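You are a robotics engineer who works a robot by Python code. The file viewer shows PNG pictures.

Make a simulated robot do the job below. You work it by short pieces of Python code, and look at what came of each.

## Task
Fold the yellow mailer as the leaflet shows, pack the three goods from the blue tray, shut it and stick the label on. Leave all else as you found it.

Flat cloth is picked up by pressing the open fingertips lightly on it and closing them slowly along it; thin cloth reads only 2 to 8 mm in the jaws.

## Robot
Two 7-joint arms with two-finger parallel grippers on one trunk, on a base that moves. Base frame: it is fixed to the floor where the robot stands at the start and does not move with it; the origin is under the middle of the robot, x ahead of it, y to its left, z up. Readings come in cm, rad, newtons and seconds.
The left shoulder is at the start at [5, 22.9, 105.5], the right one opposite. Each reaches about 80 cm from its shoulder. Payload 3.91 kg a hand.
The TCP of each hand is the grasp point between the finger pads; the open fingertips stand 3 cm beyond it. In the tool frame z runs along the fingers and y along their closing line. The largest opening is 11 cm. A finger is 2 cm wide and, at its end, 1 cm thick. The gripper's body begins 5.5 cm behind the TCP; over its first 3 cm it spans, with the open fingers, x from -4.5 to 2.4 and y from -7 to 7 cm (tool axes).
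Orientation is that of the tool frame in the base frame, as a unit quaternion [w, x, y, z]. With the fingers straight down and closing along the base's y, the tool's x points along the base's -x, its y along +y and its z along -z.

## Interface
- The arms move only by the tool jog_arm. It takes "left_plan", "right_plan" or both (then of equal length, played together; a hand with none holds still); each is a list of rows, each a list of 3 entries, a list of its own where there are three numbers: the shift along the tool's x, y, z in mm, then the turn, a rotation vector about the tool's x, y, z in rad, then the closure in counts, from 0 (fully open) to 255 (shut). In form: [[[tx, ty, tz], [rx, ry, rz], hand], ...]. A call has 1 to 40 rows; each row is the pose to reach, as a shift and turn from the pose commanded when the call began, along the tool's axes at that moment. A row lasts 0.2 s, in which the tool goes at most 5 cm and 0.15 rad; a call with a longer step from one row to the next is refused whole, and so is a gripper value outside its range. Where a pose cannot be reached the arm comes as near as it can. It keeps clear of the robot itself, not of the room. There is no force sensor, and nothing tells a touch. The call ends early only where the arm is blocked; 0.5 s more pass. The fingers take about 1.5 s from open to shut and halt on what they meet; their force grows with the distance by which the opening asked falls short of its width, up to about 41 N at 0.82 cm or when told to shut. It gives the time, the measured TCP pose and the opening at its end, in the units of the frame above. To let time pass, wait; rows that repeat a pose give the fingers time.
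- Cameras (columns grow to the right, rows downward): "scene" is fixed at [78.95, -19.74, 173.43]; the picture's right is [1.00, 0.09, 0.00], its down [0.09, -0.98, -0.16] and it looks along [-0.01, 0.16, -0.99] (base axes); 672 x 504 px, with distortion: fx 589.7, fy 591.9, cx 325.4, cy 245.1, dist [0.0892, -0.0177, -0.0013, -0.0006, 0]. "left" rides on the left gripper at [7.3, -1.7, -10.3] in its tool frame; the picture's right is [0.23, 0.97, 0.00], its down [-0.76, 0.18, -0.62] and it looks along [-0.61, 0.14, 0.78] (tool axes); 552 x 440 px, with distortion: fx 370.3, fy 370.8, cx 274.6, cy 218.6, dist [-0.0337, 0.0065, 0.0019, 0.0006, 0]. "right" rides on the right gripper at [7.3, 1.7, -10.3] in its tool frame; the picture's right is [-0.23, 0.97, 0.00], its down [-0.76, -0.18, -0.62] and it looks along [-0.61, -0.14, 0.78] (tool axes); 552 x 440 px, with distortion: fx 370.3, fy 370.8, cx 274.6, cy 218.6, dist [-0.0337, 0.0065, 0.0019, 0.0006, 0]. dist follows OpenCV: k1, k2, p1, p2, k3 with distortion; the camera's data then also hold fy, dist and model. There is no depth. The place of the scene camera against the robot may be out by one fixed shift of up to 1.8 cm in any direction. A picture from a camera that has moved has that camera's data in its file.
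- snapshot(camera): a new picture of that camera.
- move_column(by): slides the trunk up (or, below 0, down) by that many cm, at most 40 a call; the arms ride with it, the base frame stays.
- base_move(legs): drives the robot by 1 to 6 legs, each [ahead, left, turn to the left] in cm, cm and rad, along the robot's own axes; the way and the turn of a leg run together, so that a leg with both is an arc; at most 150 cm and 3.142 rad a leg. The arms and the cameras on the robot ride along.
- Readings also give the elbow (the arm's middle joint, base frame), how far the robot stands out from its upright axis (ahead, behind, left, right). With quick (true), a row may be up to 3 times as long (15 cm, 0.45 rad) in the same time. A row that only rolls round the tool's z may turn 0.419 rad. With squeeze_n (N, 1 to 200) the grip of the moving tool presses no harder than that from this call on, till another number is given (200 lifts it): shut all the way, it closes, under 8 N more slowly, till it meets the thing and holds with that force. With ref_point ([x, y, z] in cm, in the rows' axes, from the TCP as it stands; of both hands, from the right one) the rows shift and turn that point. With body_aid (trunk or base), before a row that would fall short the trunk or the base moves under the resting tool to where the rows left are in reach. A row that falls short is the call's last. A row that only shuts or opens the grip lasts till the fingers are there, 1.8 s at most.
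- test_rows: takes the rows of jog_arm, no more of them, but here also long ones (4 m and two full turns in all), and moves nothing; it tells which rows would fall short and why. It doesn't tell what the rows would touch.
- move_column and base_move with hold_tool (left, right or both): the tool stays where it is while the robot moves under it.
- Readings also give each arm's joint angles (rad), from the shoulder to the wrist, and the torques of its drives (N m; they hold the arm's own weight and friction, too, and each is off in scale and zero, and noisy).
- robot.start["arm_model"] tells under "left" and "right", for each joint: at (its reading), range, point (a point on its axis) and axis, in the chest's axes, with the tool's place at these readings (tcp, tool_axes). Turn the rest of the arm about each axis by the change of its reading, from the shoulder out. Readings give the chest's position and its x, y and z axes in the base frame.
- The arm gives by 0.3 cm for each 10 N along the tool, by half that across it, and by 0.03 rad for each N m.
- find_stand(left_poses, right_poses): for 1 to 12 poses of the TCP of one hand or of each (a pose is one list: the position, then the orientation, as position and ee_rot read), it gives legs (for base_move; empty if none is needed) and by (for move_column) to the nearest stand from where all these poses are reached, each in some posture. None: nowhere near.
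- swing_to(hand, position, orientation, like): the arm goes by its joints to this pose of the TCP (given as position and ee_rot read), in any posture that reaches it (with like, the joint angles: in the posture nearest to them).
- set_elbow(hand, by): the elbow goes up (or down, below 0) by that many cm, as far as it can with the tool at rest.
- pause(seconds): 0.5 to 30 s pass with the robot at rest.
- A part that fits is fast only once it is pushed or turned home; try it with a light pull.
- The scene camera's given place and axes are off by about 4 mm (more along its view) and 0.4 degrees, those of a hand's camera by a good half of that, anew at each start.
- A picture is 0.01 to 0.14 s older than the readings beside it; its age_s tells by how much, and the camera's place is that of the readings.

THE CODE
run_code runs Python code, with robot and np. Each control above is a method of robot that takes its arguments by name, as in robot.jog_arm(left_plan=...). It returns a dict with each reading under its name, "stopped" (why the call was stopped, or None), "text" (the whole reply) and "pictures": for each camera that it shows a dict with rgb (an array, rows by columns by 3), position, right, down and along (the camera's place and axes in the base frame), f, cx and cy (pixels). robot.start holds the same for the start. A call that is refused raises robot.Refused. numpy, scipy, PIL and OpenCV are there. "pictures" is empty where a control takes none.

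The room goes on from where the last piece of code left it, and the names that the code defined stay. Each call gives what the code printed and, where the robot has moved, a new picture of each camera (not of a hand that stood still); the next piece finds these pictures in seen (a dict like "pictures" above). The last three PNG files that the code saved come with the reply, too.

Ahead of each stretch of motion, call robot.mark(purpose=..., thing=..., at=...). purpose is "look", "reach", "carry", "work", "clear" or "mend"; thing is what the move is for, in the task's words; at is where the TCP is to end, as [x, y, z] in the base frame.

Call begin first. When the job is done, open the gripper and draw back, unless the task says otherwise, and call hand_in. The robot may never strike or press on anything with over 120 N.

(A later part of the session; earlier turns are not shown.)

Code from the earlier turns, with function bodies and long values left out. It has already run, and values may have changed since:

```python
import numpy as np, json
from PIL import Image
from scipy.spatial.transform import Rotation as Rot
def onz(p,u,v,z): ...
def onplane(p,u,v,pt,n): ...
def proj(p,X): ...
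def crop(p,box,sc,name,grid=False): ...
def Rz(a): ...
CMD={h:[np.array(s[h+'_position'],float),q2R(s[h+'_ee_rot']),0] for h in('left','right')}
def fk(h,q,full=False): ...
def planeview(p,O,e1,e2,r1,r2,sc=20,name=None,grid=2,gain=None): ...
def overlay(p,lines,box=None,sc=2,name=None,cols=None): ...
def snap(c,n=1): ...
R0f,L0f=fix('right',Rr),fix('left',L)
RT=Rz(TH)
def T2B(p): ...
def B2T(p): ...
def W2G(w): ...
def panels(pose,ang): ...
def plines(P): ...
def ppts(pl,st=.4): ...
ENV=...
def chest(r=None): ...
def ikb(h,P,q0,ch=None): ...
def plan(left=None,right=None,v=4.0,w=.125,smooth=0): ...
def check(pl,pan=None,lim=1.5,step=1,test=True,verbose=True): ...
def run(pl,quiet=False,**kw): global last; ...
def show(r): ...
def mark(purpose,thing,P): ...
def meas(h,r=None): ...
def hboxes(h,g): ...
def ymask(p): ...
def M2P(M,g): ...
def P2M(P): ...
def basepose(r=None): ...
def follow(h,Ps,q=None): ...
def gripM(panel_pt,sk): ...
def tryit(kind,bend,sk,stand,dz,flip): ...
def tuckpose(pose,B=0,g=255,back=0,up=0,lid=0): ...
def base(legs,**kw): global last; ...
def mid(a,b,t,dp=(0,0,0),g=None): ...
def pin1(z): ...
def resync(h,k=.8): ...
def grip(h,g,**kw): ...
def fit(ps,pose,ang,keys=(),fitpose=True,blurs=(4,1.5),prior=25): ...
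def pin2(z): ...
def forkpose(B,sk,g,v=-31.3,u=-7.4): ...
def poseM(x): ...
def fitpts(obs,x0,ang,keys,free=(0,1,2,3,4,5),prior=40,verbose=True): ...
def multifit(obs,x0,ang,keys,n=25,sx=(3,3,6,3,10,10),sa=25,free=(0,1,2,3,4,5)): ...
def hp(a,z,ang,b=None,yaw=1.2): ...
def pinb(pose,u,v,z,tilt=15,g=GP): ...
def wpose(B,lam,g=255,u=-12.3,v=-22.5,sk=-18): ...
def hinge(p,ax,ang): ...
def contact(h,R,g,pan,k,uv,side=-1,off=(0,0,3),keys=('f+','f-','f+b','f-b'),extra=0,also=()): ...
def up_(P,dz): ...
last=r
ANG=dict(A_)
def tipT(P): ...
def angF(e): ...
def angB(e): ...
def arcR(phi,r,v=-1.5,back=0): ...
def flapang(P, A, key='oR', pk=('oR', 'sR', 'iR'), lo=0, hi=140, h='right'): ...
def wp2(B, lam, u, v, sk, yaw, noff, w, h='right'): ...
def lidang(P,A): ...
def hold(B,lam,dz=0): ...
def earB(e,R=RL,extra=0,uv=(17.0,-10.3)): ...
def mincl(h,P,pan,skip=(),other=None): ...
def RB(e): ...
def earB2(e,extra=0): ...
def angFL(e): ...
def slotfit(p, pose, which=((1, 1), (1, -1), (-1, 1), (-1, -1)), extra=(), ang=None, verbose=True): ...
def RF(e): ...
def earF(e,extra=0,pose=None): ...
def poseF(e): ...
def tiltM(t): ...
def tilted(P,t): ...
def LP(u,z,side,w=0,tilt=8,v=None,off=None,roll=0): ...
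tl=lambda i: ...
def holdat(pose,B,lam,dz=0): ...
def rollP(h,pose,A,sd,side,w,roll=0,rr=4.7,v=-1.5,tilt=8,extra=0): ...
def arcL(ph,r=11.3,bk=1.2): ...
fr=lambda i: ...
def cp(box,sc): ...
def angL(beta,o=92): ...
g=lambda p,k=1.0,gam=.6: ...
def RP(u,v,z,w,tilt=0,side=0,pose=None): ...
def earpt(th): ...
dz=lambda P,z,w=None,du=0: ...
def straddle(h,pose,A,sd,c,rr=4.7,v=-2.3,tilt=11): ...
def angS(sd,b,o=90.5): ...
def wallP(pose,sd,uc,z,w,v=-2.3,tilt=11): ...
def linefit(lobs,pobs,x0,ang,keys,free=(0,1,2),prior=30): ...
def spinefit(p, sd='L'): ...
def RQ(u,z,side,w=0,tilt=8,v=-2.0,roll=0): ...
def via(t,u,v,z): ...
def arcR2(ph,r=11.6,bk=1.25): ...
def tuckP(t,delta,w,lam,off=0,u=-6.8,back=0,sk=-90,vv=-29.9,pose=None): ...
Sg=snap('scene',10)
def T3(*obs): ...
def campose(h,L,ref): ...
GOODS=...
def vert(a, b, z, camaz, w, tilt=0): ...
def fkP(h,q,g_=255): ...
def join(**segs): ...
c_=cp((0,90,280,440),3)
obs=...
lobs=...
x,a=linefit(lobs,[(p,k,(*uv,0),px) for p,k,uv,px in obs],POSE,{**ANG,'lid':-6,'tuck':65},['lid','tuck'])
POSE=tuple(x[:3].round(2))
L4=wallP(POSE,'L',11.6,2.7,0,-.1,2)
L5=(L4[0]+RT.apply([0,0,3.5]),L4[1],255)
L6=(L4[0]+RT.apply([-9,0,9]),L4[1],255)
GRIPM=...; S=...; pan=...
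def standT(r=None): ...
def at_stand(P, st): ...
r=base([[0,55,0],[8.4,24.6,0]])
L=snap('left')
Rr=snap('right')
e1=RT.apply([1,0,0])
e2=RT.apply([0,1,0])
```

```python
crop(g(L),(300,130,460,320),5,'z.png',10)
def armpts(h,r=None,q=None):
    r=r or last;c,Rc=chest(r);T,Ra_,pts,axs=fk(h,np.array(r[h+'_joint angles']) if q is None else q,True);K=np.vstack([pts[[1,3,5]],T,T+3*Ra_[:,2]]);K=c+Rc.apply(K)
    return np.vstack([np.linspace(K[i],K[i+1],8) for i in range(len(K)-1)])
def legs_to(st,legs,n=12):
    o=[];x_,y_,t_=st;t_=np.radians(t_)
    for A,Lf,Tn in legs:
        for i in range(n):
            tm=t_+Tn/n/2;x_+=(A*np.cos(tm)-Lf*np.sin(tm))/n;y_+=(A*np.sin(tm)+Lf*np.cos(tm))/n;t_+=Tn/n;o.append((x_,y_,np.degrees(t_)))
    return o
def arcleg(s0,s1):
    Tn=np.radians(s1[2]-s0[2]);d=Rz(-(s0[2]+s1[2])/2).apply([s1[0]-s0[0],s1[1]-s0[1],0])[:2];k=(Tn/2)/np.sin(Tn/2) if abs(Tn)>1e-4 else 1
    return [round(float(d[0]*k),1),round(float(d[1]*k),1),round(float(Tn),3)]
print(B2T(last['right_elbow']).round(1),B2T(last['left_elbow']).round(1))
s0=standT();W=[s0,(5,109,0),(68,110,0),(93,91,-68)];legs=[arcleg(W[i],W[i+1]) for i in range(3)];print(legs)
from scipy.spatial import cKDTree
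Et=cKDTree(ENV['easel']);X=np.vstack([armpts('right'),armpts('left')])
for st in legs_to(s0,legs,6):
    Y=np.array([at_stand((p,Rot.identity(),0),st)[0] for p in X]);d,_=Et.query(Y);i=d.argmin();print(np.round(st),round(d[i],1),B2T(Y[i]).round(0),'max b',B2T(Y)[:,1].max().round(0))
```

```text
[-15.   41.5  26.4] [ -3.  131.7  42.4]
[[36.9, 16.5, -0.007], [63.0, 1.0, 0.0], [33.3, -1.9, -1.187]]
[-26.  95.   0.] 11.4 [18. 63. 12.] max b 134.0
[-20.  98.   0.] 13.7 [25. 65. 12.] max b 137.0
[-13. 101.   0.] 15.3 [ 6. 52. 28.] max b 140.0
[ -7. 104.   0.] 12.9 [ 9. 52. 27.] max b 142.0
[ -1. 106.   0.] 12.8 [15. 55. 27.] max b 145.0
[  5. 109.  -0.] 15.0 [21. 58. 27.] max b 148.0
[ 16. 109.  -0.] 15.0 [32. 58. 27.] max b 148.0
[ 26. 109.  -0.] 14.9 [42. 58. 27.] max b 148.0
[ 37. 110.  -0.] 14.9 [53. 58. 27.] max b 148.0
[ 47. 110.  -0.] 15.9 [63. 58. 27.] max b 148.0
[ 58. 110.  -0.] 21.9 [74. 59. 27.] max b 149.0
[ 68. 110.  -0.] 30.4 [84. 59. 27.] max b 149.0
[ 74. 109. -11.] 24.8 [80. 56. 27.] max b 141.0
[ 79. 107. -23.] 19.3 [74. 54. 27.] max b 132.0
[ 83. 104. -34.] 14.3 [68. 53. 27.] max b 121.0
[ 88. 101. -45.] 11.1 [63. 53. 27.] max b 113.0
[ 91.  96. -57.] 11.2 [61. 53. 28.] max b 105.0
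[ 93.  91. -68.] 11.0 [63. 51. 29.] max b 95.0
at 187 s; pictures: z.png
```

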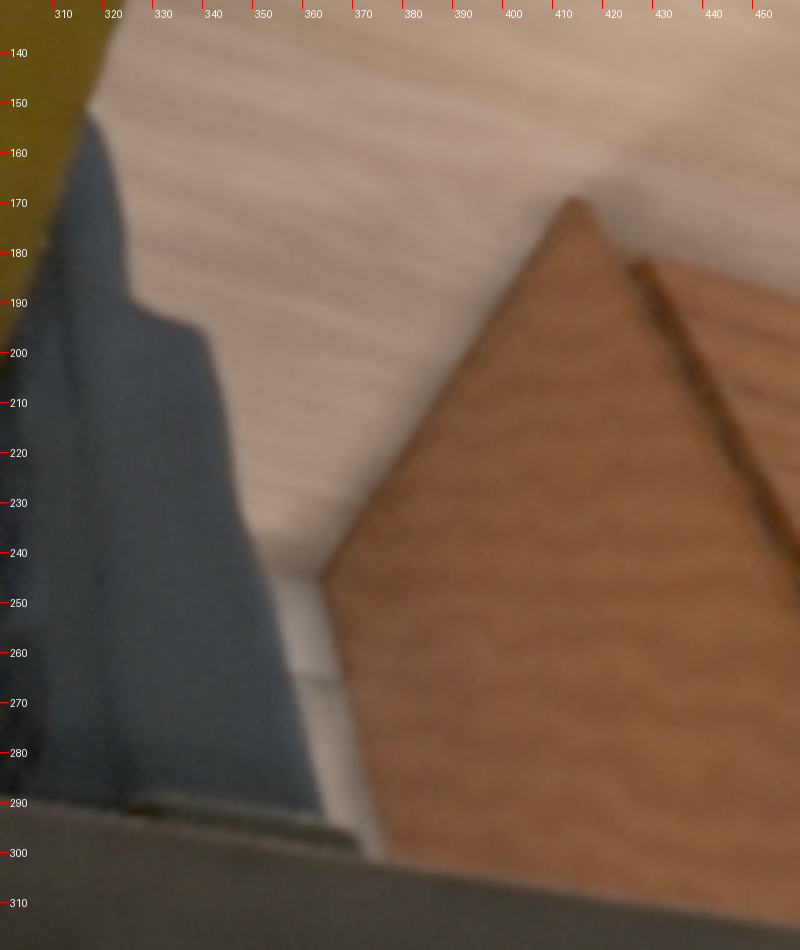

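```python
names=[k for k,v in globals().items() if isinstance(v,dict) and 'rgb' in v and 'position' in v and 'dist' in v]
out=[]
for k in names:
    p=globals()[k];X=T2B((90,160,-86.3));d=X-np.array(p['position'])
    if d@np.array(p['along'])/np.linalg.norm(d)>.7:
        uv=proj(p,X)[0]
        if 0<uv[0]<552 and 0<uv[1]<330:out.append(k);print(k,uv.round(),B2T(p['position']).round())
ims=[]
for k in out[:6]:
    p=globals()[k];ims.append(np.array(overlay(g(p),[[T2B((90,b_,-86.3))] for b_ in (140,150,160,170)]+[[T2B((49,169,-86.3)),T2B((88,169,-86.3))]],None,1)))
while len(ims)%2:ims.append(ims[0]*0)
Image.fromarray(np.vstack([np.hstack(ims[i:i+2]) for i in range(0,len(ims),2)])).save('o.png')
```

```text
L [343. 243.] [ -4. 101.  25.]
L0f [520. 256.] [-8. 40. 27.]
pl_ [518. 265.] [-4. 21. 19.]
p8 [529. 246.] [-3. 21. 13.]
p9 [530. 247.] [-3. 21. 13.]
p10 [527. 247.] [-3. 21. 13.]
p11 [518. 265.] [-4. 21. 19.]
p12 [518. 266.] [-4. 21. 19.]
at 187 s; pictures: o.png
```

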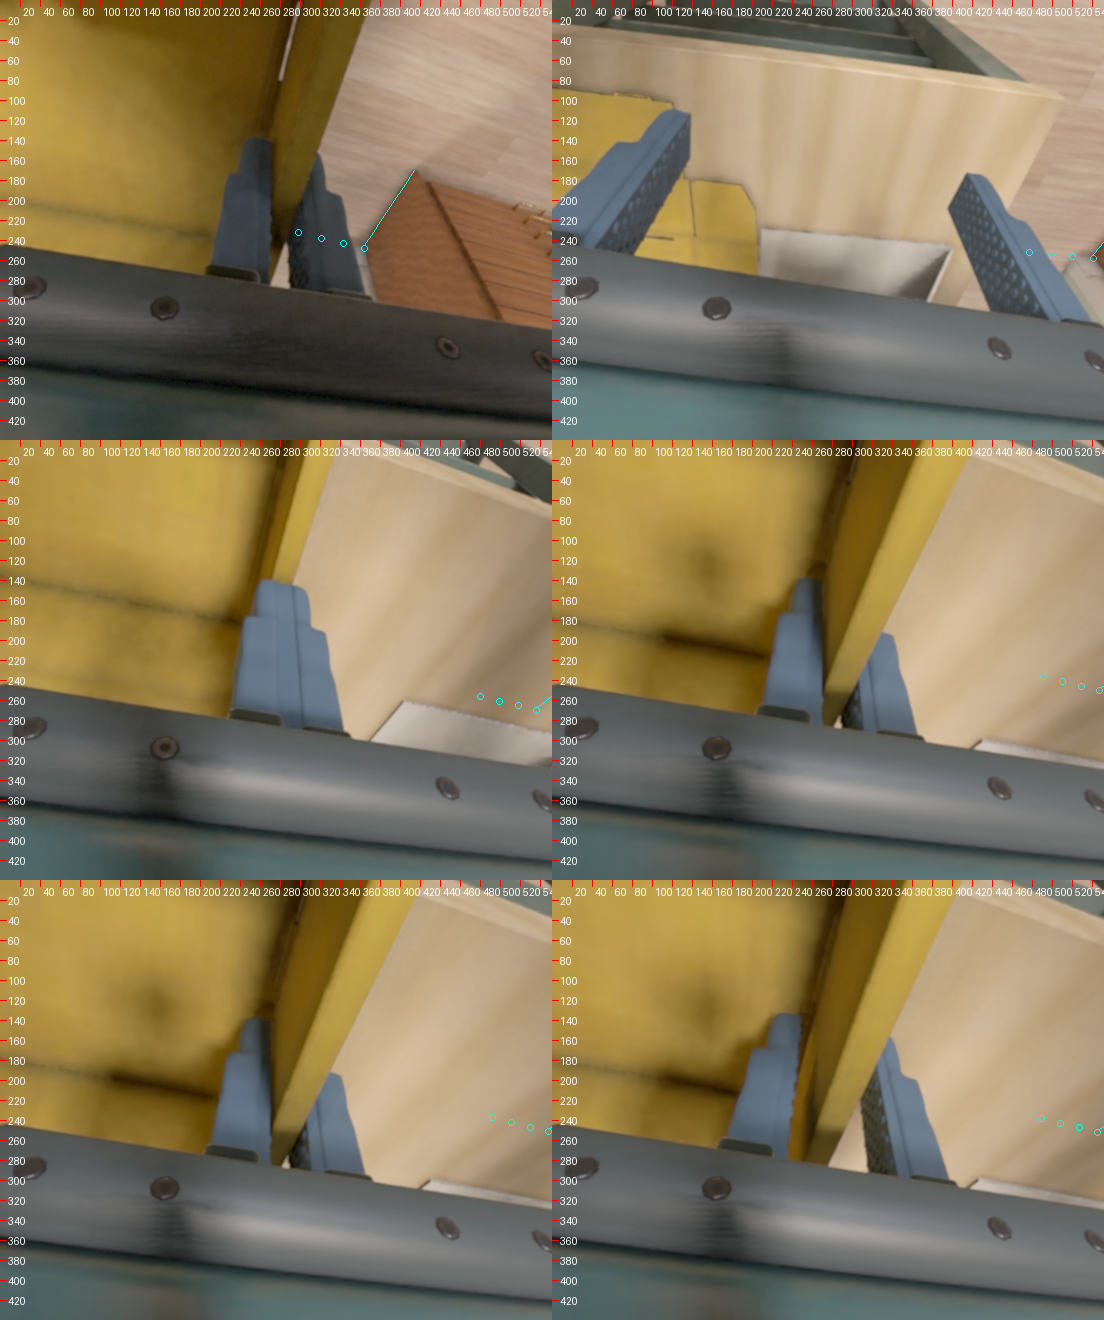

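```python
overlay(g(L0f),[[T2B((90,b_,-86.3))] for b_ in (140,150,160,170)],(440,200,552,340),7,'o.png')
print([B2T(onz(L0f,*px,0)).round() for px in [(519,257),(512,270),(540,256)]])
```

```text
[array([ 91., 160., -86.]), array([ 99., 161., -86.]), array([ 89., 169., -86.])]
at 187 s; pictures: o.png
```

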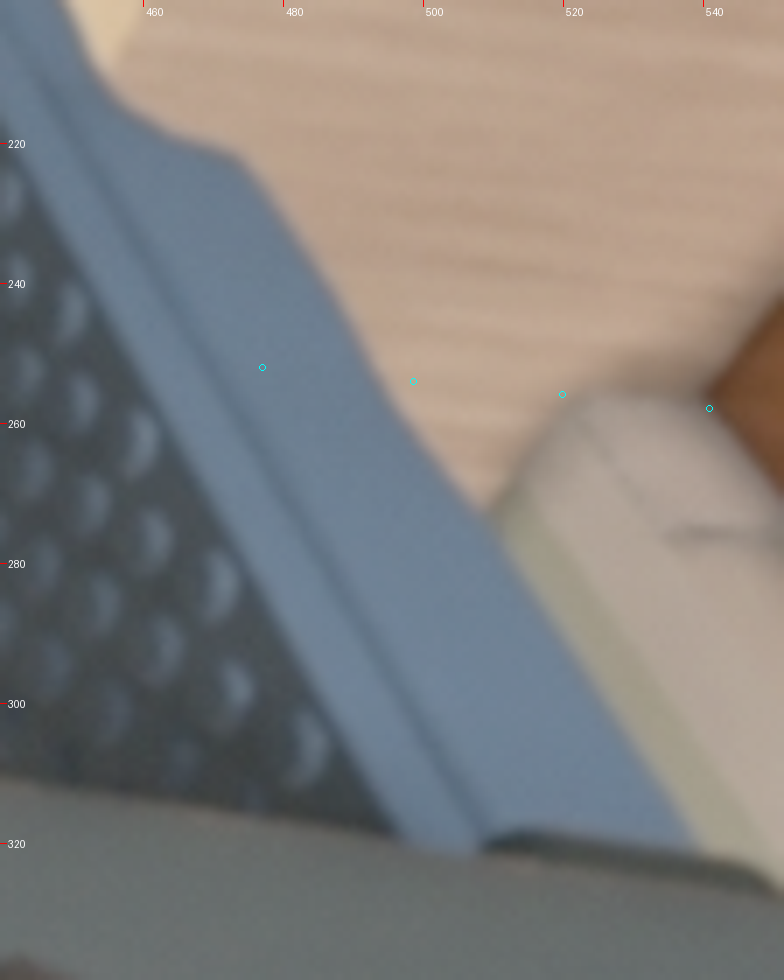

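```python
W=[standT(),(3,107,0),(58,107.5,0),(93,91.5,-68)];legs=[arcleg(W[i],W[i+1]) for i in range(3)];print(legs)
dm=99;bm=0
for st in legs_to(W[0],legs,8):
    Y=np.array([at_stand((p,Rot.identity(),0),st)[0] for p in X]);d,_=Et.query(Y);dm=min(dm,d.min());bm=max(bm,B2T(Y)[:,1].max())
print(dm,bm)
if dm>10 and bm<148:
    mark('carry','yellow mailer',at_stand(CMD['left'],W[-1]))
    r=base(legs);print(standT(),r['stands out'])
    S=snap('scene',2);L=snap('left',2);Rr=snap('right',2);Image.fromarray(np.hstack([g(L)['rgb'],g(Rr)['rgb']])).save('h.png')
```

```text
[[34.9, 14.5, -0.007], [55.0, 0.5, 0.0], [40.3, 6.7, -1.187]]
86.01506391604096 171.0881301736249
at 187 s; pictures: none, as the robot has not moved
```

```python
XA=np.vstack([armpts('right'),armpts('left')]);dm=99;bm=0
for st in legs_to(W[0],legs,8):
    Y=np.array([at_stand((p,Rot.identity(),0),st)[0] for p in XA]);d,_=Et.query(Y);dm=min(dm,d.min());bm=max(bm,B2T(Y)[:,1].max())
print(dm,bm,st)
if dm>10 and bm<148:
    mark('carry','yellow mailer',at_stand(CMD['left'],W[-1]))
    r=base(legs);print(standT(),r['stands out'])
    S=snap('scene',2);L=snap('left',2);Rr=snap('right',2);Image.fromarray(np.hstack([g(L)['rgb'],g(Rr)['rgb']])).save('h.png')
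```

```text
10.621788691426016 146.23546932487585 (np.float64(93.09321582737354), np.float64(91.50049126488202), np.float64(-68.01116073862029))
t 195.2 stopped None chest [126.19, 74.44, 117.6]
left tipT [115.17  61.24  11.49] errT [0. 0. 0.] 0.0 w 0.89 q [ 2.03  0.6  -1.98  2.16 -1.35  1.25 -1.61] tau [8.32, 0.68, 7.24, -2.1, -0.03, -0.05, -0.05]
right tipT [77.83 37.76 11.88] errT [0. 0. 0.] 0.0 w 9.48 q [ 1.1   1.21 -0.96  2.06 -1.85  1.64 -0.8 ] tau [10.46, 1.86, 5.35, 1.16, -0.22, -0.18, 0.08]
base [126.34, 74.59, -1.102] [93.1 90.7  0. ]
(np.float64(93.1), np.float64(90.7), np.float64(-69.3)) [49.8, 29.5, 45.5, 58.3]
at 195 s; pictures: scene, right, left, h.png
```

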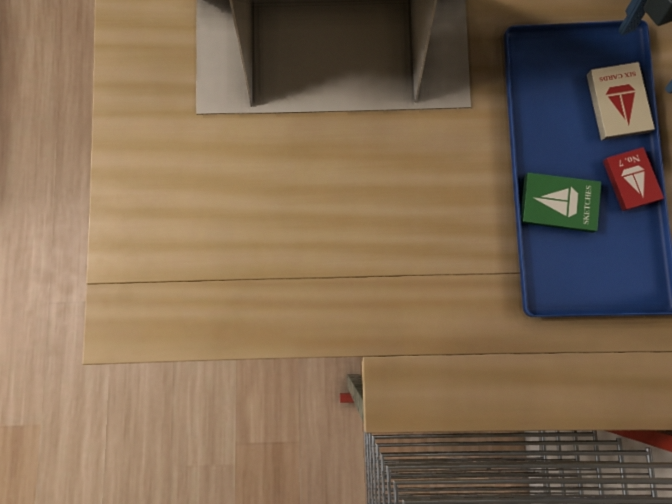

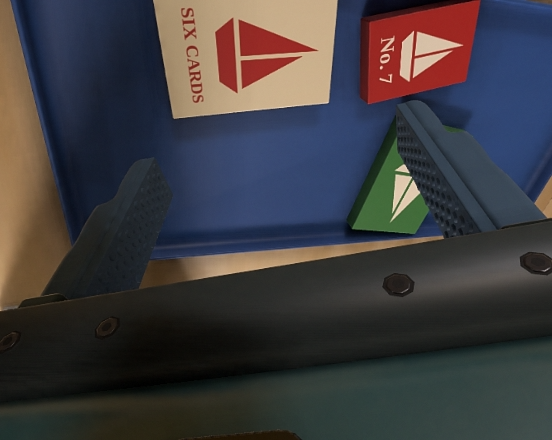

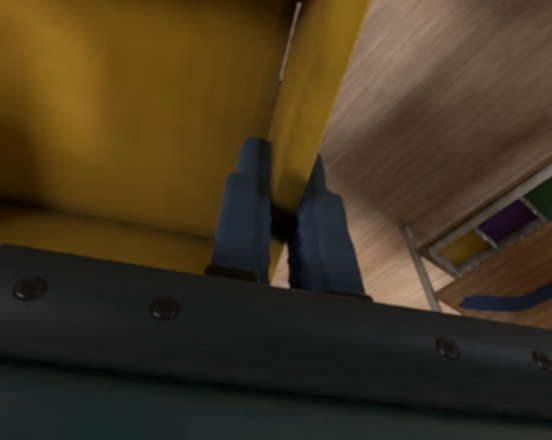

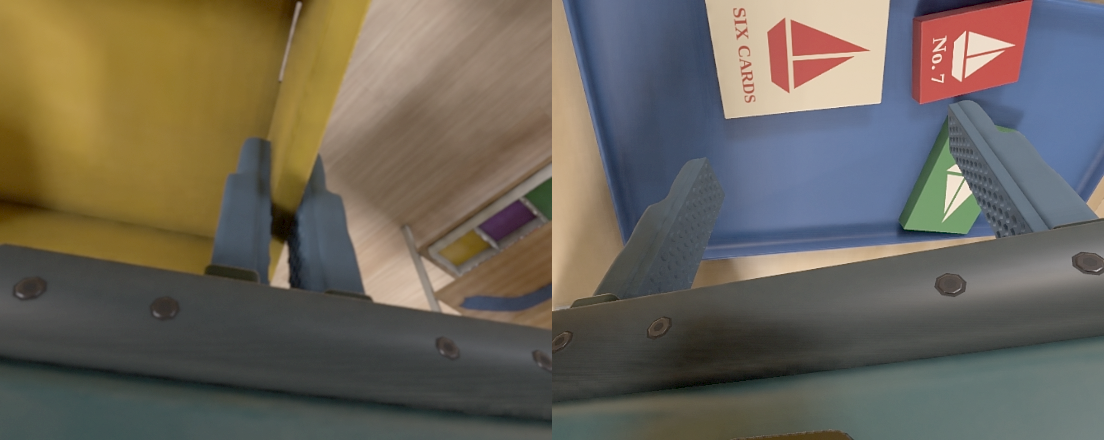

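```python
def gbox(G,z0=.1):
    (a_,b_),an,l_,w_,zt=G;R_=Rz(an);c4=[np.array([a_,b_,0])+R_.apply([sx*l_/2,sy*w_/2,0]) for sx,sy in((1,1),(1,-1),(-1,-1),(-1,1),(1,1))]
    return [[T2B(c+[0,0,zt]) for c in c4],[T2B(c+[0,0,z0]) for c in c4]]
ls=sum([gbox(G) for G in GOODS.values()],[])
overlay(g(S,1,.8),ls,(500,0,672,250),5,'s.png');overlay(g(Rr),ls,(130,0,510,250),3,'r.png')
crop(g(Rr),(130,0,510,250),3,'r2.png',20)
R1g=Rr;S1g=S
```

```text
at 195 s; pictures: s.png, r.png, r2.png
```

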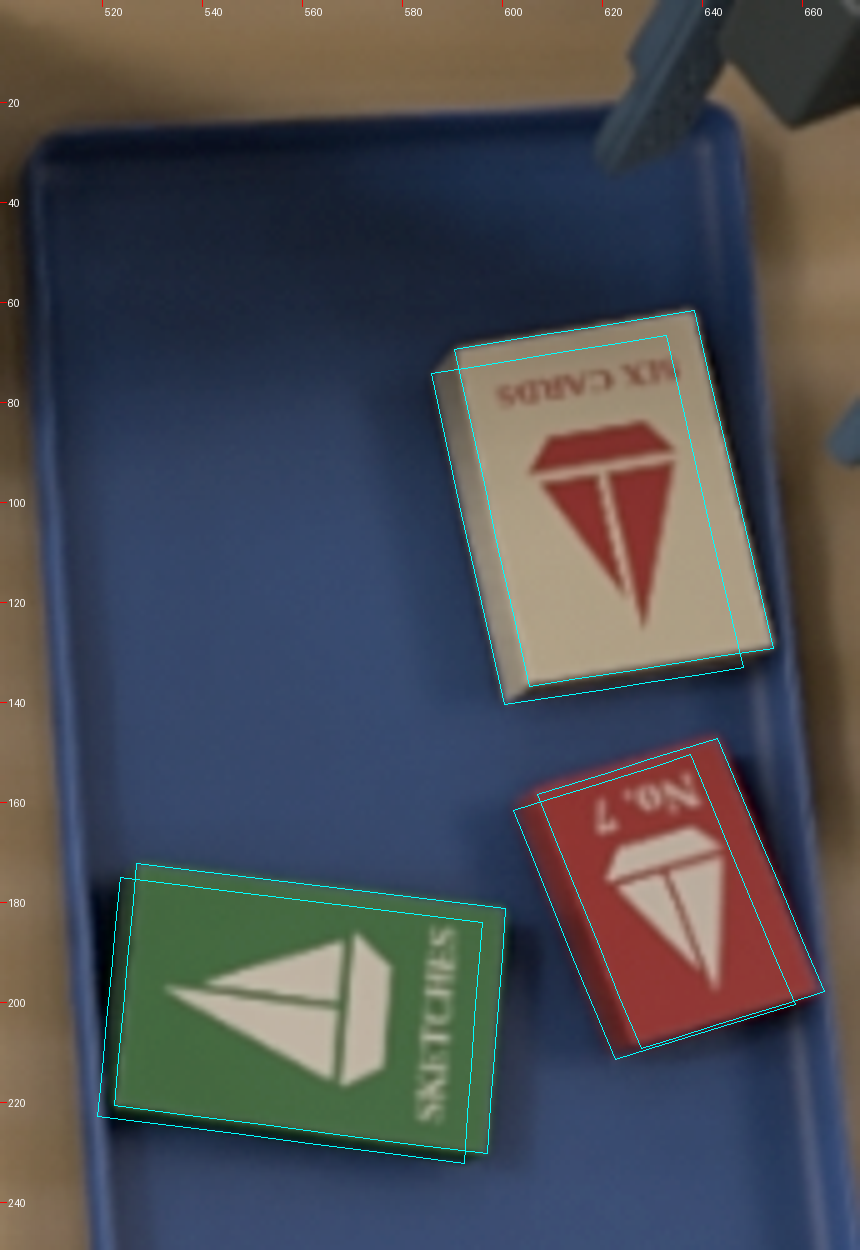

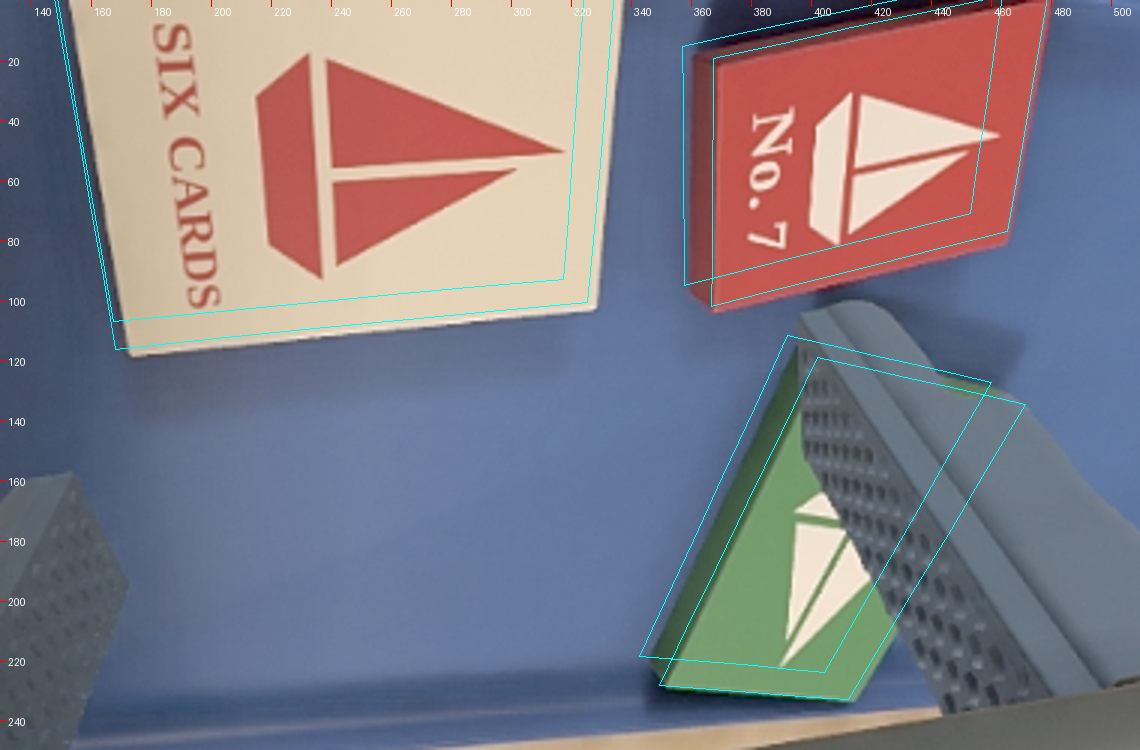

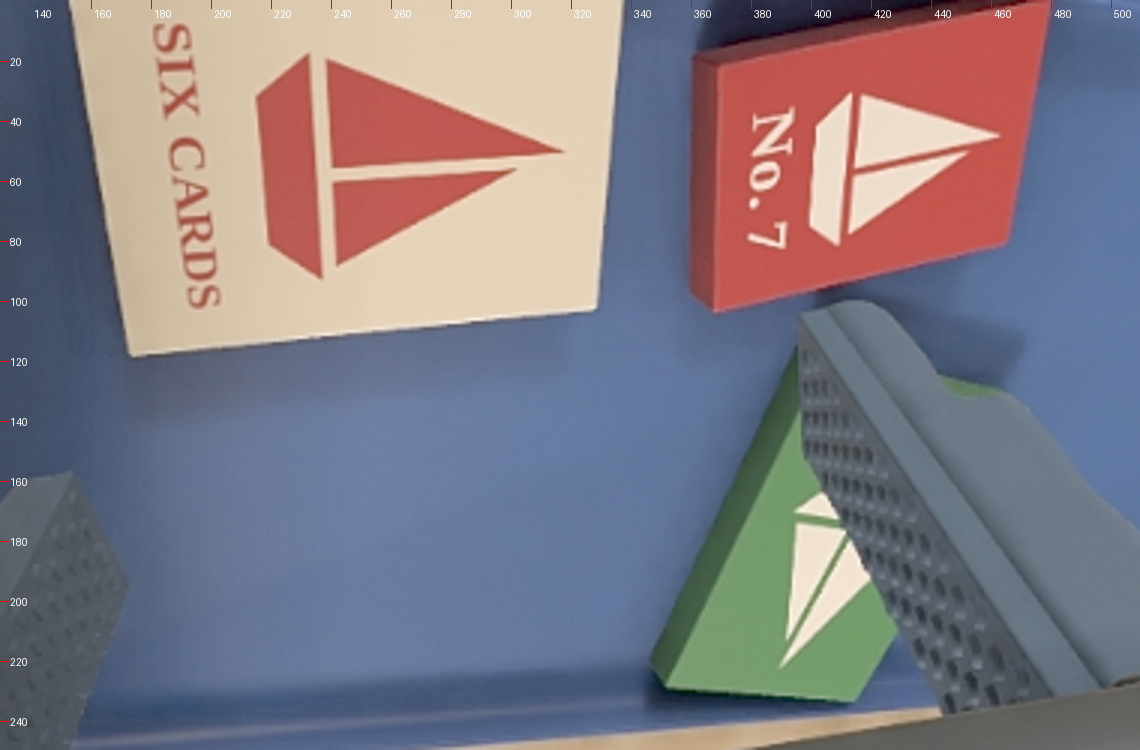

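```python
cs=cp((500,0,672,250),5);cr=cp((130,0,510,250),3)
for nm,a_,b_ in [('beige -a+b',(456,351),(131,356)),('beige -a-b',(530,686),(597,310)),('beige mast',(643,631),(566,152)),('beige hull1',(529,473),(323,279)),('beige hull2',(676,453),(309,53)),
  ('red -a+b',(540,793),(715,312)),('red -a-b',(642,1046),(1008,242)),('red +a+b',(716,737),(717,66)),('red mast',(717,993),(1001,135)),('green -a+b',(137,865),(667,688)),('green -a-b',(115,1104),(855,702)),('green mast',(163,986),(779,669))]:
    print(nm,T3((S1g,cs(*a_)),(R1g,cr(*b_))))
e1=RT.apply([1,0,0]);e2=RT.apply([0,1,0])
A_=planeview(g(Sg,1.3,.6),T2B((0,0,1.4)),e1,e2,(60,88),(18,52),28,None,2)
B_=planeview(g(R1g,1,.8),T2B((0,0,1.4)),e1,e2,(60,88),(18,52),28,None,2)
Image.fromarray(np.hstack([A_,B_])).save('p.png')
```

```text
beige -a+b (array([75.1, 41.4,  2. ]), [0.06, 0.06])
beige -a-b (array([76.4, 31.1,  2. ]), [0.03, 0.03])
beige mast (array([79.7, 32.6,  2.1]), [0.05, 0.05])
beige hull1 (array([76.9, 37.5,  2.1]), [0.08, 0.08])
beige hull2 (array([81.1, 38. ,  2. ]), [0.03, 0.03])
red -a+b (array([76.4, 28. ,  1.8]), [0.02, 0.02])
red -a-b (array([78.6, 20.4,  1.8]), [0.06, 0.06])
red +a+b (array([81.6, 29.5,  1.8]), [0.01, 0.01])
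red mast (array([80.9, 21.8,  1.8]), [0.02, 0.02])
green -a+b (array([64.9, 26.1,  1.8]), [0.06, 0.06])
green -a-b (array([63.7, 19. ,  1.8]), [0.07, 0.07])
green mast (array([65.3, 22.4,  1.8]), [0.08, 0.08])
at 195 s; pictures: p.png
```

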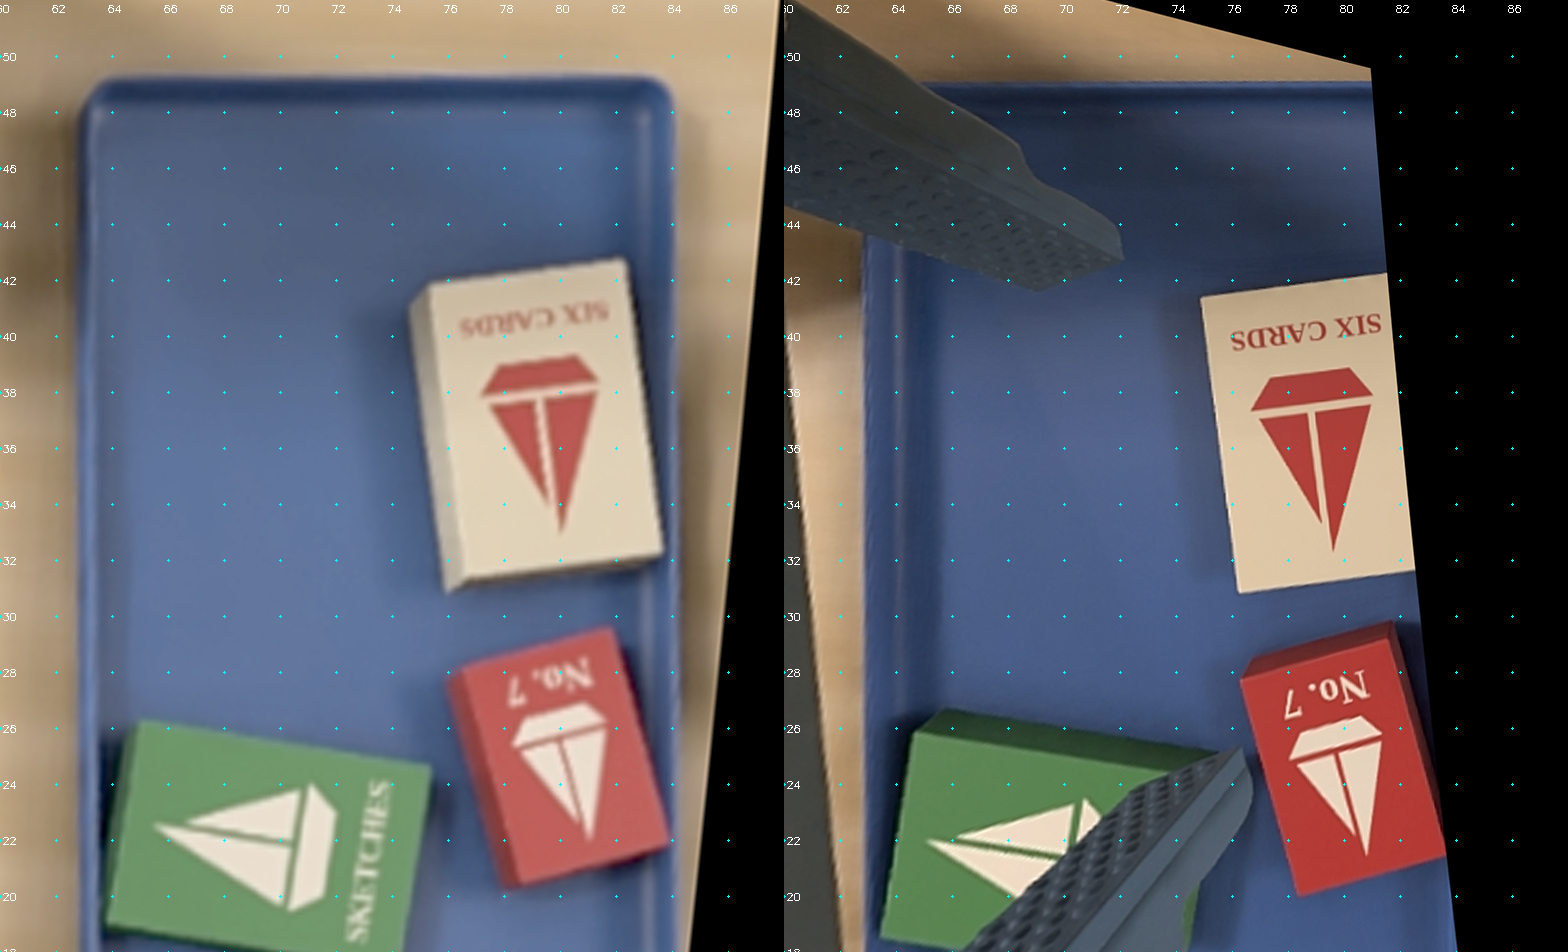

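```python
def rectfit(pxs,z,p=None,f=None):
    C=np.array([B2T(onz(p,*f(*x_),86.3+z))[:2] for x_ in pxs]);c=C.mean(0);e=(C[1]-C[0]+C[2]-C[3])/2;w_=(C[3]-C[0]+C[2]-C[1])/2
    return (tuple(c.round(2)),round(float(np.degrees(np.arctan2(e[1],e[0]))),1),round(float(np.linalg.norm(e)),2),round(float(np.linalg.norm(w_)),2),z)
GOODS['beige']=rectfit([(530,686),(456,351),(695,311),(773,648)],2.05,S1g,cs)
GOODS['red']=rectfit([(642,1046),(540,793),(716,737),(823,990)],1.8,S1g,cs)
GOODS['green']=rectfit([(115,1104),(487,1152),(504,910),(137,865)],1.8,S1g,cs)
print(GOODS)
def boxpts(a0,a1,b0,b1,z0,z1,st=.5):
    g3=np.array(np.meshgrid(np.arange(a0,a1+.01,st),np.arange(b0,b1+.01,st),np.linspace(z0,z1,max(2,int((z1-z0)/st)+1)))).reshape(3,-1).T
    e=(np.isclose(g3[:,0],g3[:,0].min())|np.isclose(g3[:,0],g3[:,0].max())|np.isclose(g3[:,1],g3[:,1].min())|np.isclose(g3[:,1],g3[:,1].max())|np.isclose(g3[:,2],z1))
    return T2B(g3[e])
ENV['block']=np.vstack([boxpts(93.7,105.7,27.5,38,-.3,7.2),boxpts(94.6,102.6,38,42,7.25,7.3)])
ENV['rim']=np.vstack([boxpts(62.8,63.3,5.5,49.2,.3,1.4),boxpts(83.85,84.35,5.5,49.2,.3,1.4),boxpts(62.8,84.2,48.8,49.3,.3,1.4)])
DEST=(98.3,54.3,0.)
cb,ab=np.array(GOODS['beige'][0]),GOODS['beige'][1]
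gb=cb+2.8*np.array([np.cos(np.radians(ab)),np.sin(np.radians(ab))]);print(gb)
B1=vert(*gb,4.5,ab,7.9);B2=vert(*gb,.95,ab,7.8)
B3=vert(gb[0]-.8,gb[1],4.5,ab,0);B4=vert(73.5,48,10.5,70,0);B5=vert(80,55,11.5,30,0);B6=vert(97.6,54.6,10,0,0);B7=vert(97.6,54.3,.6,0,0)
for P,o in zip([B1,B2,B3,B4,B5,B6,B7],follow('right',[B1,B2,B3,B4,B5,B6,B7])):print(tipT(P),o)
LD=M2P(panels(DEST,ANG)['base'][0]@np.linalg.inv(GRIPM),255);print(tipT(LD),follow('left',[LD]))
```

```text
{'green': ((np.float64(69.42), np.float64(21.75)), -9.2, 10.49, 7.2, 1.8), 'red': ((np.float64(80.11), np.float64(24.9)), 106.1, 7.92, 5.33, 1.8), 'beige': ((np.float64(79.14), np.float64(36.74)), 97.2, 10.47, 6.99, 2.05)}
[78.78906695 39.51792116]
[78.8 39.5  4.5] (array([ 1.07,  1.1 , -1.11,  1.89, -1.78,  1.65, -2.18]), np.float64(0.1), np.float64(0.001))
[78.8 39.5  1. ] (array([ 1.01,  1.09, -1.14,  1.86, -1.83,  1.57, -2.19]), np.float64(0.04), np.float64(0.002))
[78.  39.5  4.5] (array([ 1.07,  1.12, -1.11,  1.89, -1.77,  1.64, -2.19]), np.float64(0.04), np.float64(0.002))
[73.5 48.  10.5] (array([ 1.08,  1.43, -1.  ,  2.25, -1.57,  1.68, -1.63]), np.float64(0.12), np.float64(0.0))
[80.  55.  11.5] (array([ 1.14,  1.22, -1.  ,  2.47, -1.54,  1.78, -0.52]), np.float64(0.16), np.float64(0.002))
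[97.6 54.6 10. ] (array([ 1.23,  0.52, -1.19,  2.11, -1.73,  1.89,  0.29]), np.float64(0.18), np.float64(0.0))
[97.6 54.3  0.6] (array([ 1.07,  0.55, -1.33,  2.05, -1.96,  1.73,  0.21]), np.float64(0.06), np.float64(0.0))
[110.   54.2   2.6] [(array([ 1.78,  0.3 , -2.02,  1.84, -1.5 ,  1.13, -2.02]), np.float64(0.09), np.float64(0.0))]
at 195 s; pictures: none, as the robot has not moved
```

```python
def armclear(h,rows,extra=None):
    q=np.array(last[h+'_joint angles']);E=ENV['easel'] if extra is None else np.vstack([ENV['easel'],extra]);Tr=cKDTree(E);best=(99,0)
    for i,P in enumerate(rows):
        q,e=ikb(h,P,q);Y=armpts(h,q=q)[:16];d,_=Tr.query(Y)
        if d.min()<best[0]:best=(round(float(d.min()),1),i,B2T(Y[d.argmin()]).round())
    return best
def panpts(pan): return np.vstack([(ppts(pl_)@M.T)[:,:3] for M,pl_ in pan.values()])
panH=panels(P2M(meas('left'))@GRIPM,ANG)
pl=plan(right=[mid(CMD['right'],B1,.7,(0,0,1.2)),B1],smooth=1);check(pl,panH,test=False);print(armclear('right',pl['right'],panpts(panH)))
mark('reach','beige pack of cards',B2)
r=run(pl)
Rr=snap('right',2);S=snap('scene',2)
rim=[[T2B((a_,25,1.4)),T2B((a_,49,1.4))] for a_ in(83.85,84.25)]
overlay(g(Rr),gbox(GOODS['beige'])[:1]+rim,None,2,'r.png')
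```

```text
right rows 11 min joint margin 0.36 end q [ 1.07  1.1  -1.11  1.89 -1.78  1.65 -2.18]
(7.9, 10, array([60., 51., 25.]))
t 198.4 stopped None chest [126.22, 74.45, 117.6]
left tipT [115.2   61.22  11.5 ] errT [ 0.03 -0.01  0.01] 0.0 w 0.89 q [ 2.03  0.6  -1.98  2.16 -1.35  1.25 -1.61] tau [8.03, -0.19, 7.14, -1.59, -0.03, -0.02, -0.04]
right tipT [78.91 39.53  4.36] errT [ 0.12  0.02 -0.14] 0.004 w 7.91 q [ 1.06  1.09 -1.09  1.89 -1.78  1.65 -2.18] tau [11.3, 1.95, 5.25, 1.56, 0.02, 0.02, 0.1]
at 198 s; pictures: scene, right, r.png
```

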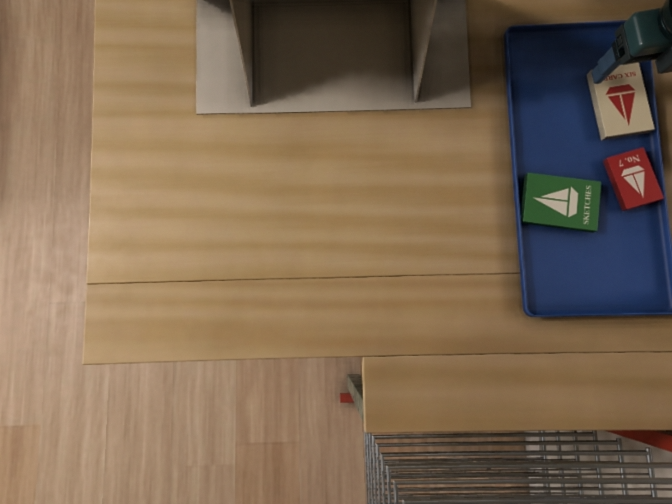

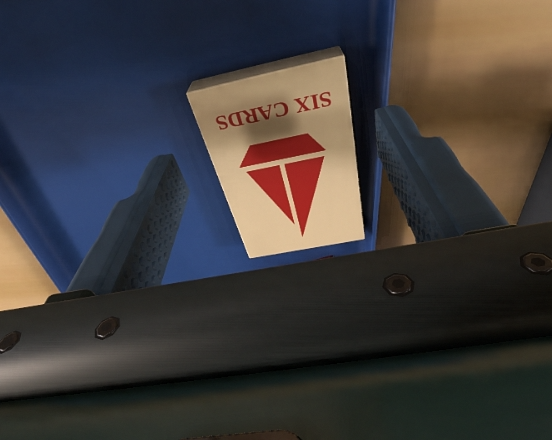

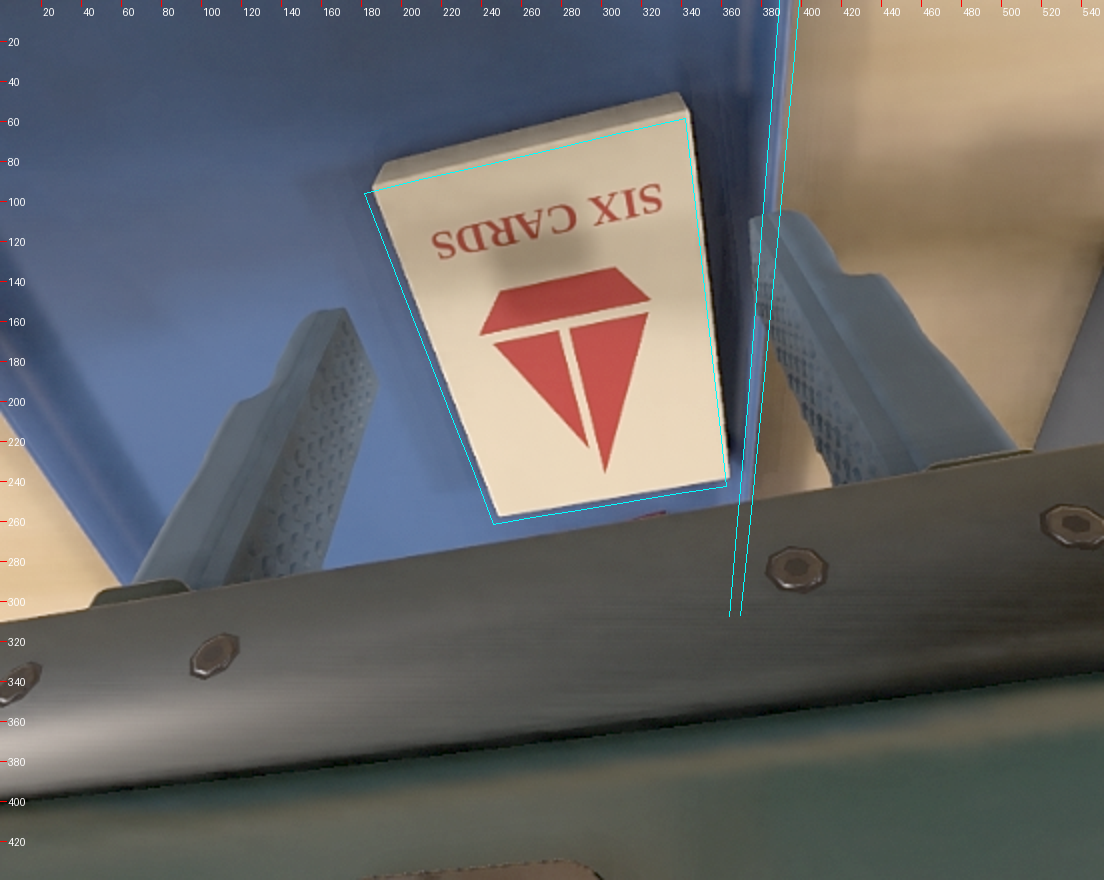

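```python
c2=cp((0,0,552,440),2)
print(T3((Rr,c2(373,187)),(R1g,cr(131,356))),T3((Rr,c2(373,187)),(S1g,cs(456,351))))
print(T3((Rr,c2(498,516)),(R1g,cr(597,310))),T3((Rr,c2(498,516)),(S1g,cs(530,686))))
print(T3((Rr,c2(690,110)),(S1g,cs(695,311))),T3((Rr,c2(729,478)),(S1g,cs(773,648))))
m=meas('right')
for z_ in(1.7,2.0):
    C=[onz(Rr,*c2(*p_),86.3+z_) for p_ in[(373,187),(498,516),(690,110),(729,478)]]
    print(z_,[m[1].inv().apply(c-m[0]).round(2) for c in C])
for p_ in [(778,0),(796,0),(766,210),(780,205),(752,490),(738,490)]:print(p_,B2T(onz(Rr,*c2(*p_),86.3+1.3)).round(2))
# the fingertips' corners as the camera sees them, on the plane of the tips
for p_ in [(345,309),(378,382),(751,219),(757,300)]:print(p_,m[1].inv().apply(onplane(Rr,*c2(*p_),m[0]+m[1].apply([0,0,3]),m[1].apply([0,0,1]))-m[0]).round(2))
crop(g(Rr,1.2),(320,0,440,260),5,'z.png',10)
E=B2T(ENV['easel']);print(E[E[:,2]>24][[0,-1]].round(1),E[E[:,2]>22][:,1].max(),B2T(last['right_elbow']).round(1))
```

```text
(array([75. , 41.4,  1.5]), [0.08, 0.08]) (array([75.1, 41.6,  1.8]), [0.03, 0.03])
(array([76.3, 30.9,  1.6]), [0.07, 0.07]) (array([76.5, 31.2,  1.8]), [0.0, 0.0])
(array([82.1, 42.5,  1.9]), [0.0, 0.0]) (array([83.4, 32.1,  1.8]), [0.0, 0.0])
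1.7 [array([ 2.45, -3.49,  5.65]), array([-8.04, -3.53,  5.68]), array([2.49, 3.52, 5.65]), array([-8.07,  3.5 ,  5.68])]
2.0 [array([ 2.54, -3.4 ,  5.35]), array([-7.76, -3.44,  5.38]), array([2.58, 3.49, 5.35]), array([-7.78,  3.47,  5.38])]
(778, 0) [83.85 44.25  1.3 ]
(796, 0) [84.2  44.22  1.3 ]
(766, 210) [83.94 39.93  1.3 ]
(780, 205) [84.25 40.02  1.3 ]
(752, 490) [84.23 31.02  1.3 ]
(738, 490) [83.81 31.07  1.3 ]
(345, 309) [ 0.98 -4.15  3.  ]
(378, 382) [-0.89 -4.15  3.  ]
(751, 219) [1.04 4.12 3.  ]
(757, 300) [-0.73  4.13  3.  ]
[[17.  40.8 25.2]
 [24.  41.  24.7]] 43.360628642382466 [53.2 55.2 24.3]
at 198 s; pictures: z.png
```

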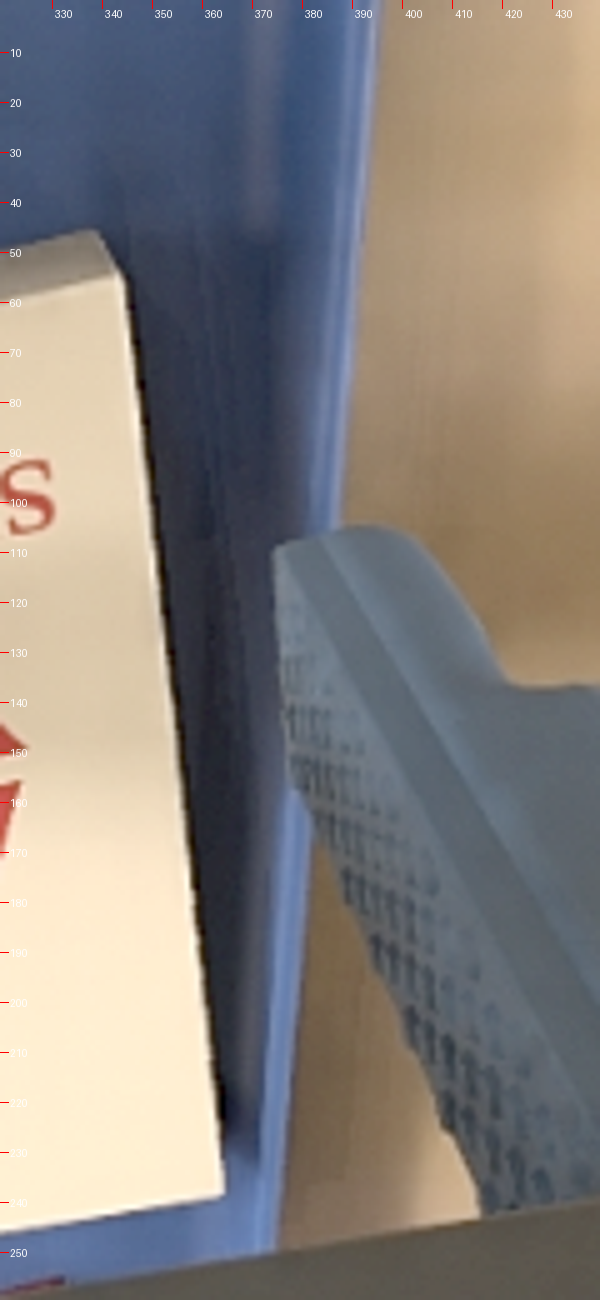

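```python
yv=B1[1].apply([0,1,0])
B2=vert(*gb,.92,ab,7.5);B2=(B2[0]-.1*yv,B2[1],B2[2]);Bm=mid(B1,B2,.3,g=B2[2]);Bm=(B2[0]+[0,0,2.6],B2[1],B2[2])
r=run(plan(right=[(*Bm,.6),(*B2,.9)]),quiet=True,squeeze_n=18)
print(tipT(meas('right')),r['right_width'],r['stopped'])
r=grip('right',255);show(r)
Rr=snap('right');S=snap('scene');Image.fromarray(np.hstack([g(Rr)['rgb'],S['rgb'][:440,250:]])).save('h.png')
```

```text
[78.8 39.6  1. ] 7.56 None
t 200.6 stopped None chest [126.21, 74.45, 117.6]
left tipT [115.2   61.22  11.5 ] errT [ 0.03 -0.01  0.01] 0.0 w 0.89 q [ 2.03  0.6  -1.98  2.16 -1.35  1.25 -1.61] tau [8.2, -0.11, 7.34, -2.11, -0.04, -0.01, -0.03]
right tipT [78.77 39.57  0.99] errT [0.08 0.07 0.07] 0.005 w 6.86 q [ 1.    1.09 -1.12  1.87 -1.84  1.58 -2.19] tau [10.52, 2.62, 5.31, 1.87, 0.05, -0.05, 0.03]
at 201 s; pictures: scene, right, h.png
```

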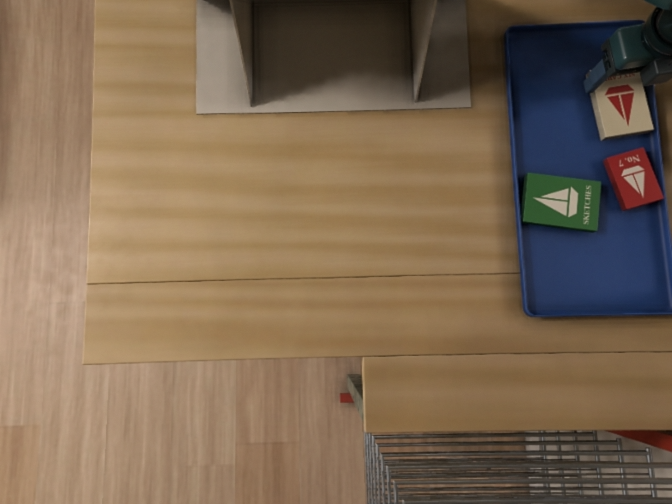

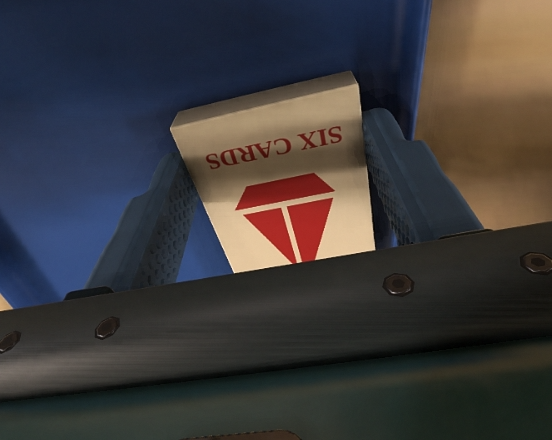

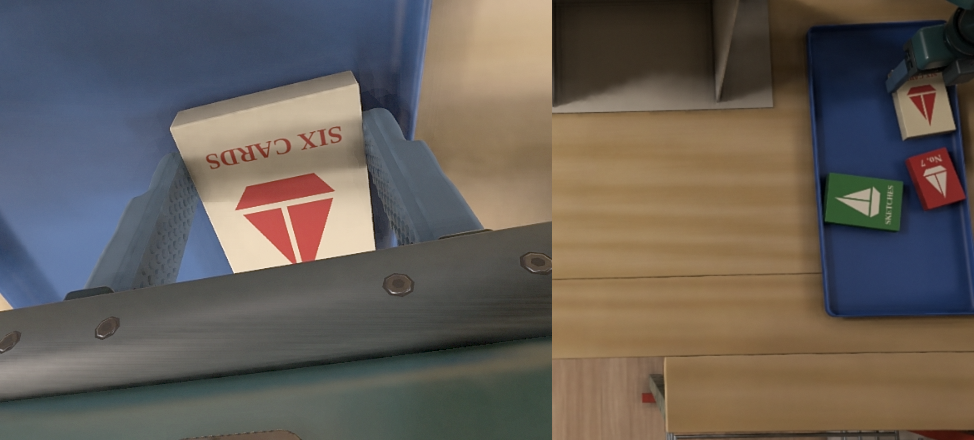

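```python
HELD={'left':None,'right':(-8.1,2.5,-3.5,3.5,2.2,3.9)}
if '_hb0' not in globals():_hb0=hboxes
def hboxes(h,g_):
    b=HELD.get(h)
    if b is None or g_<250:return _hb0(h,g_)
    o=_hb0(h,W2G(2*b[3]-.15));o['held']=b;return o
B3=vert(gb[0]-.5,gb[1]+.2,3.6,ab,0);B4=vert(74,47,8,68,0);B5=vert(77,53.3,10,25,0)
pr=plan(right=[(*B3,1.4),B4,B5],smooth=1)['right']
LDh=(LD[0]+[0,0,2.2],LD[1],255);LD0=(LD[0]+[0,0,-.05],LD[1],255)
plf=[tuple(CMD['left'])]*4+plan(left=[(*mid(CMD['left'],LDh,.65,(0,0,1.2)),2.5),(*LDh,2),(*LD0,.8)],smooth=1)['left']
pl=join(left=plf,right=pr);print(len(pr),len(plf))
panf=lambda i:panels(P2M(pl['left'][i])@GRIPM,ANG)
for i in range(len(pl['left'])):
    X_=panpts(panf(i));print(i,tipT(pl['right'][i]),mincl('right',pl['right'][i],panf(i)),'box-block',cKDTree(ENV['block']).query(X_)[0].min().round(1),'box-rim',cKDTree(ENV['rim']).query(X_)[0].min().round(1))
check(pl,None,verbose=False,test=False);print(armclear('right',pl['right']))
```

```text
13 12
0 [78.5 39.6  2.2] (0.9, 'held/rim') box-block 3.0 box-rim 12.1
1 [78.1 40.1  3.4] (1.7, 'held/rim') box-block 3.0 box-rim 12.1
2 [77.4 41.2  4.5] (3.5, 'held/rim') box-block 3.0 box-rim 12.1
3 [76.4 42.9  5.5] (4.5, 'held/rim') box-block 3.0 box-rim 12.1
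4 [75.5 44.5  6.5] (4.3, 'held/rim') box-block 2.9 box-rim 10.0
5 [74.7 46.1  7.4] (5.1, 'held/rim') box-block 4.2 box-rim 7.9
6 [74.4 47.4  8.1] (4.7, 'body/wR') box-block 4.7 box-rim 5.8
7 [74.7 48.4  8.5] (3.2, 'body/wR') box-block 4.6 box-rim 4.0
8 [75.2 49.4  8.8] (1.9, 'body/wR') box-block 4.8 box-rim 2.5
9 [75.6 50.4  9.1] (2.2, 'body/wR') box-block 4.5 box-rim 2.0
10 [76.1 51.4  9.4] (2.7, 'body/wR') box-block 4.3 box-rim 2.0
11 [76.5 52.3  9.7] (3.4, 'body/wR') box-block 4.2 box-rim 2.0
12 [77.  53.3 10. ] (4.0, 'body/wR') box-block 4.2 box-rim 2.0
left rows 13 min joint margin 0.35 end q [ 1.78  0.3  -2.02  1.84 -1.51  1.13 -2.02]
right rows 13 min joint margin 0.08 end q [ 1.05  1.36 -0.98  2.44 -1.58  1.7  -0.6 ]
(7.6, 0, array([60., 51., 24.]))
at 201 s; pictures: none, as the robot has not moved
```

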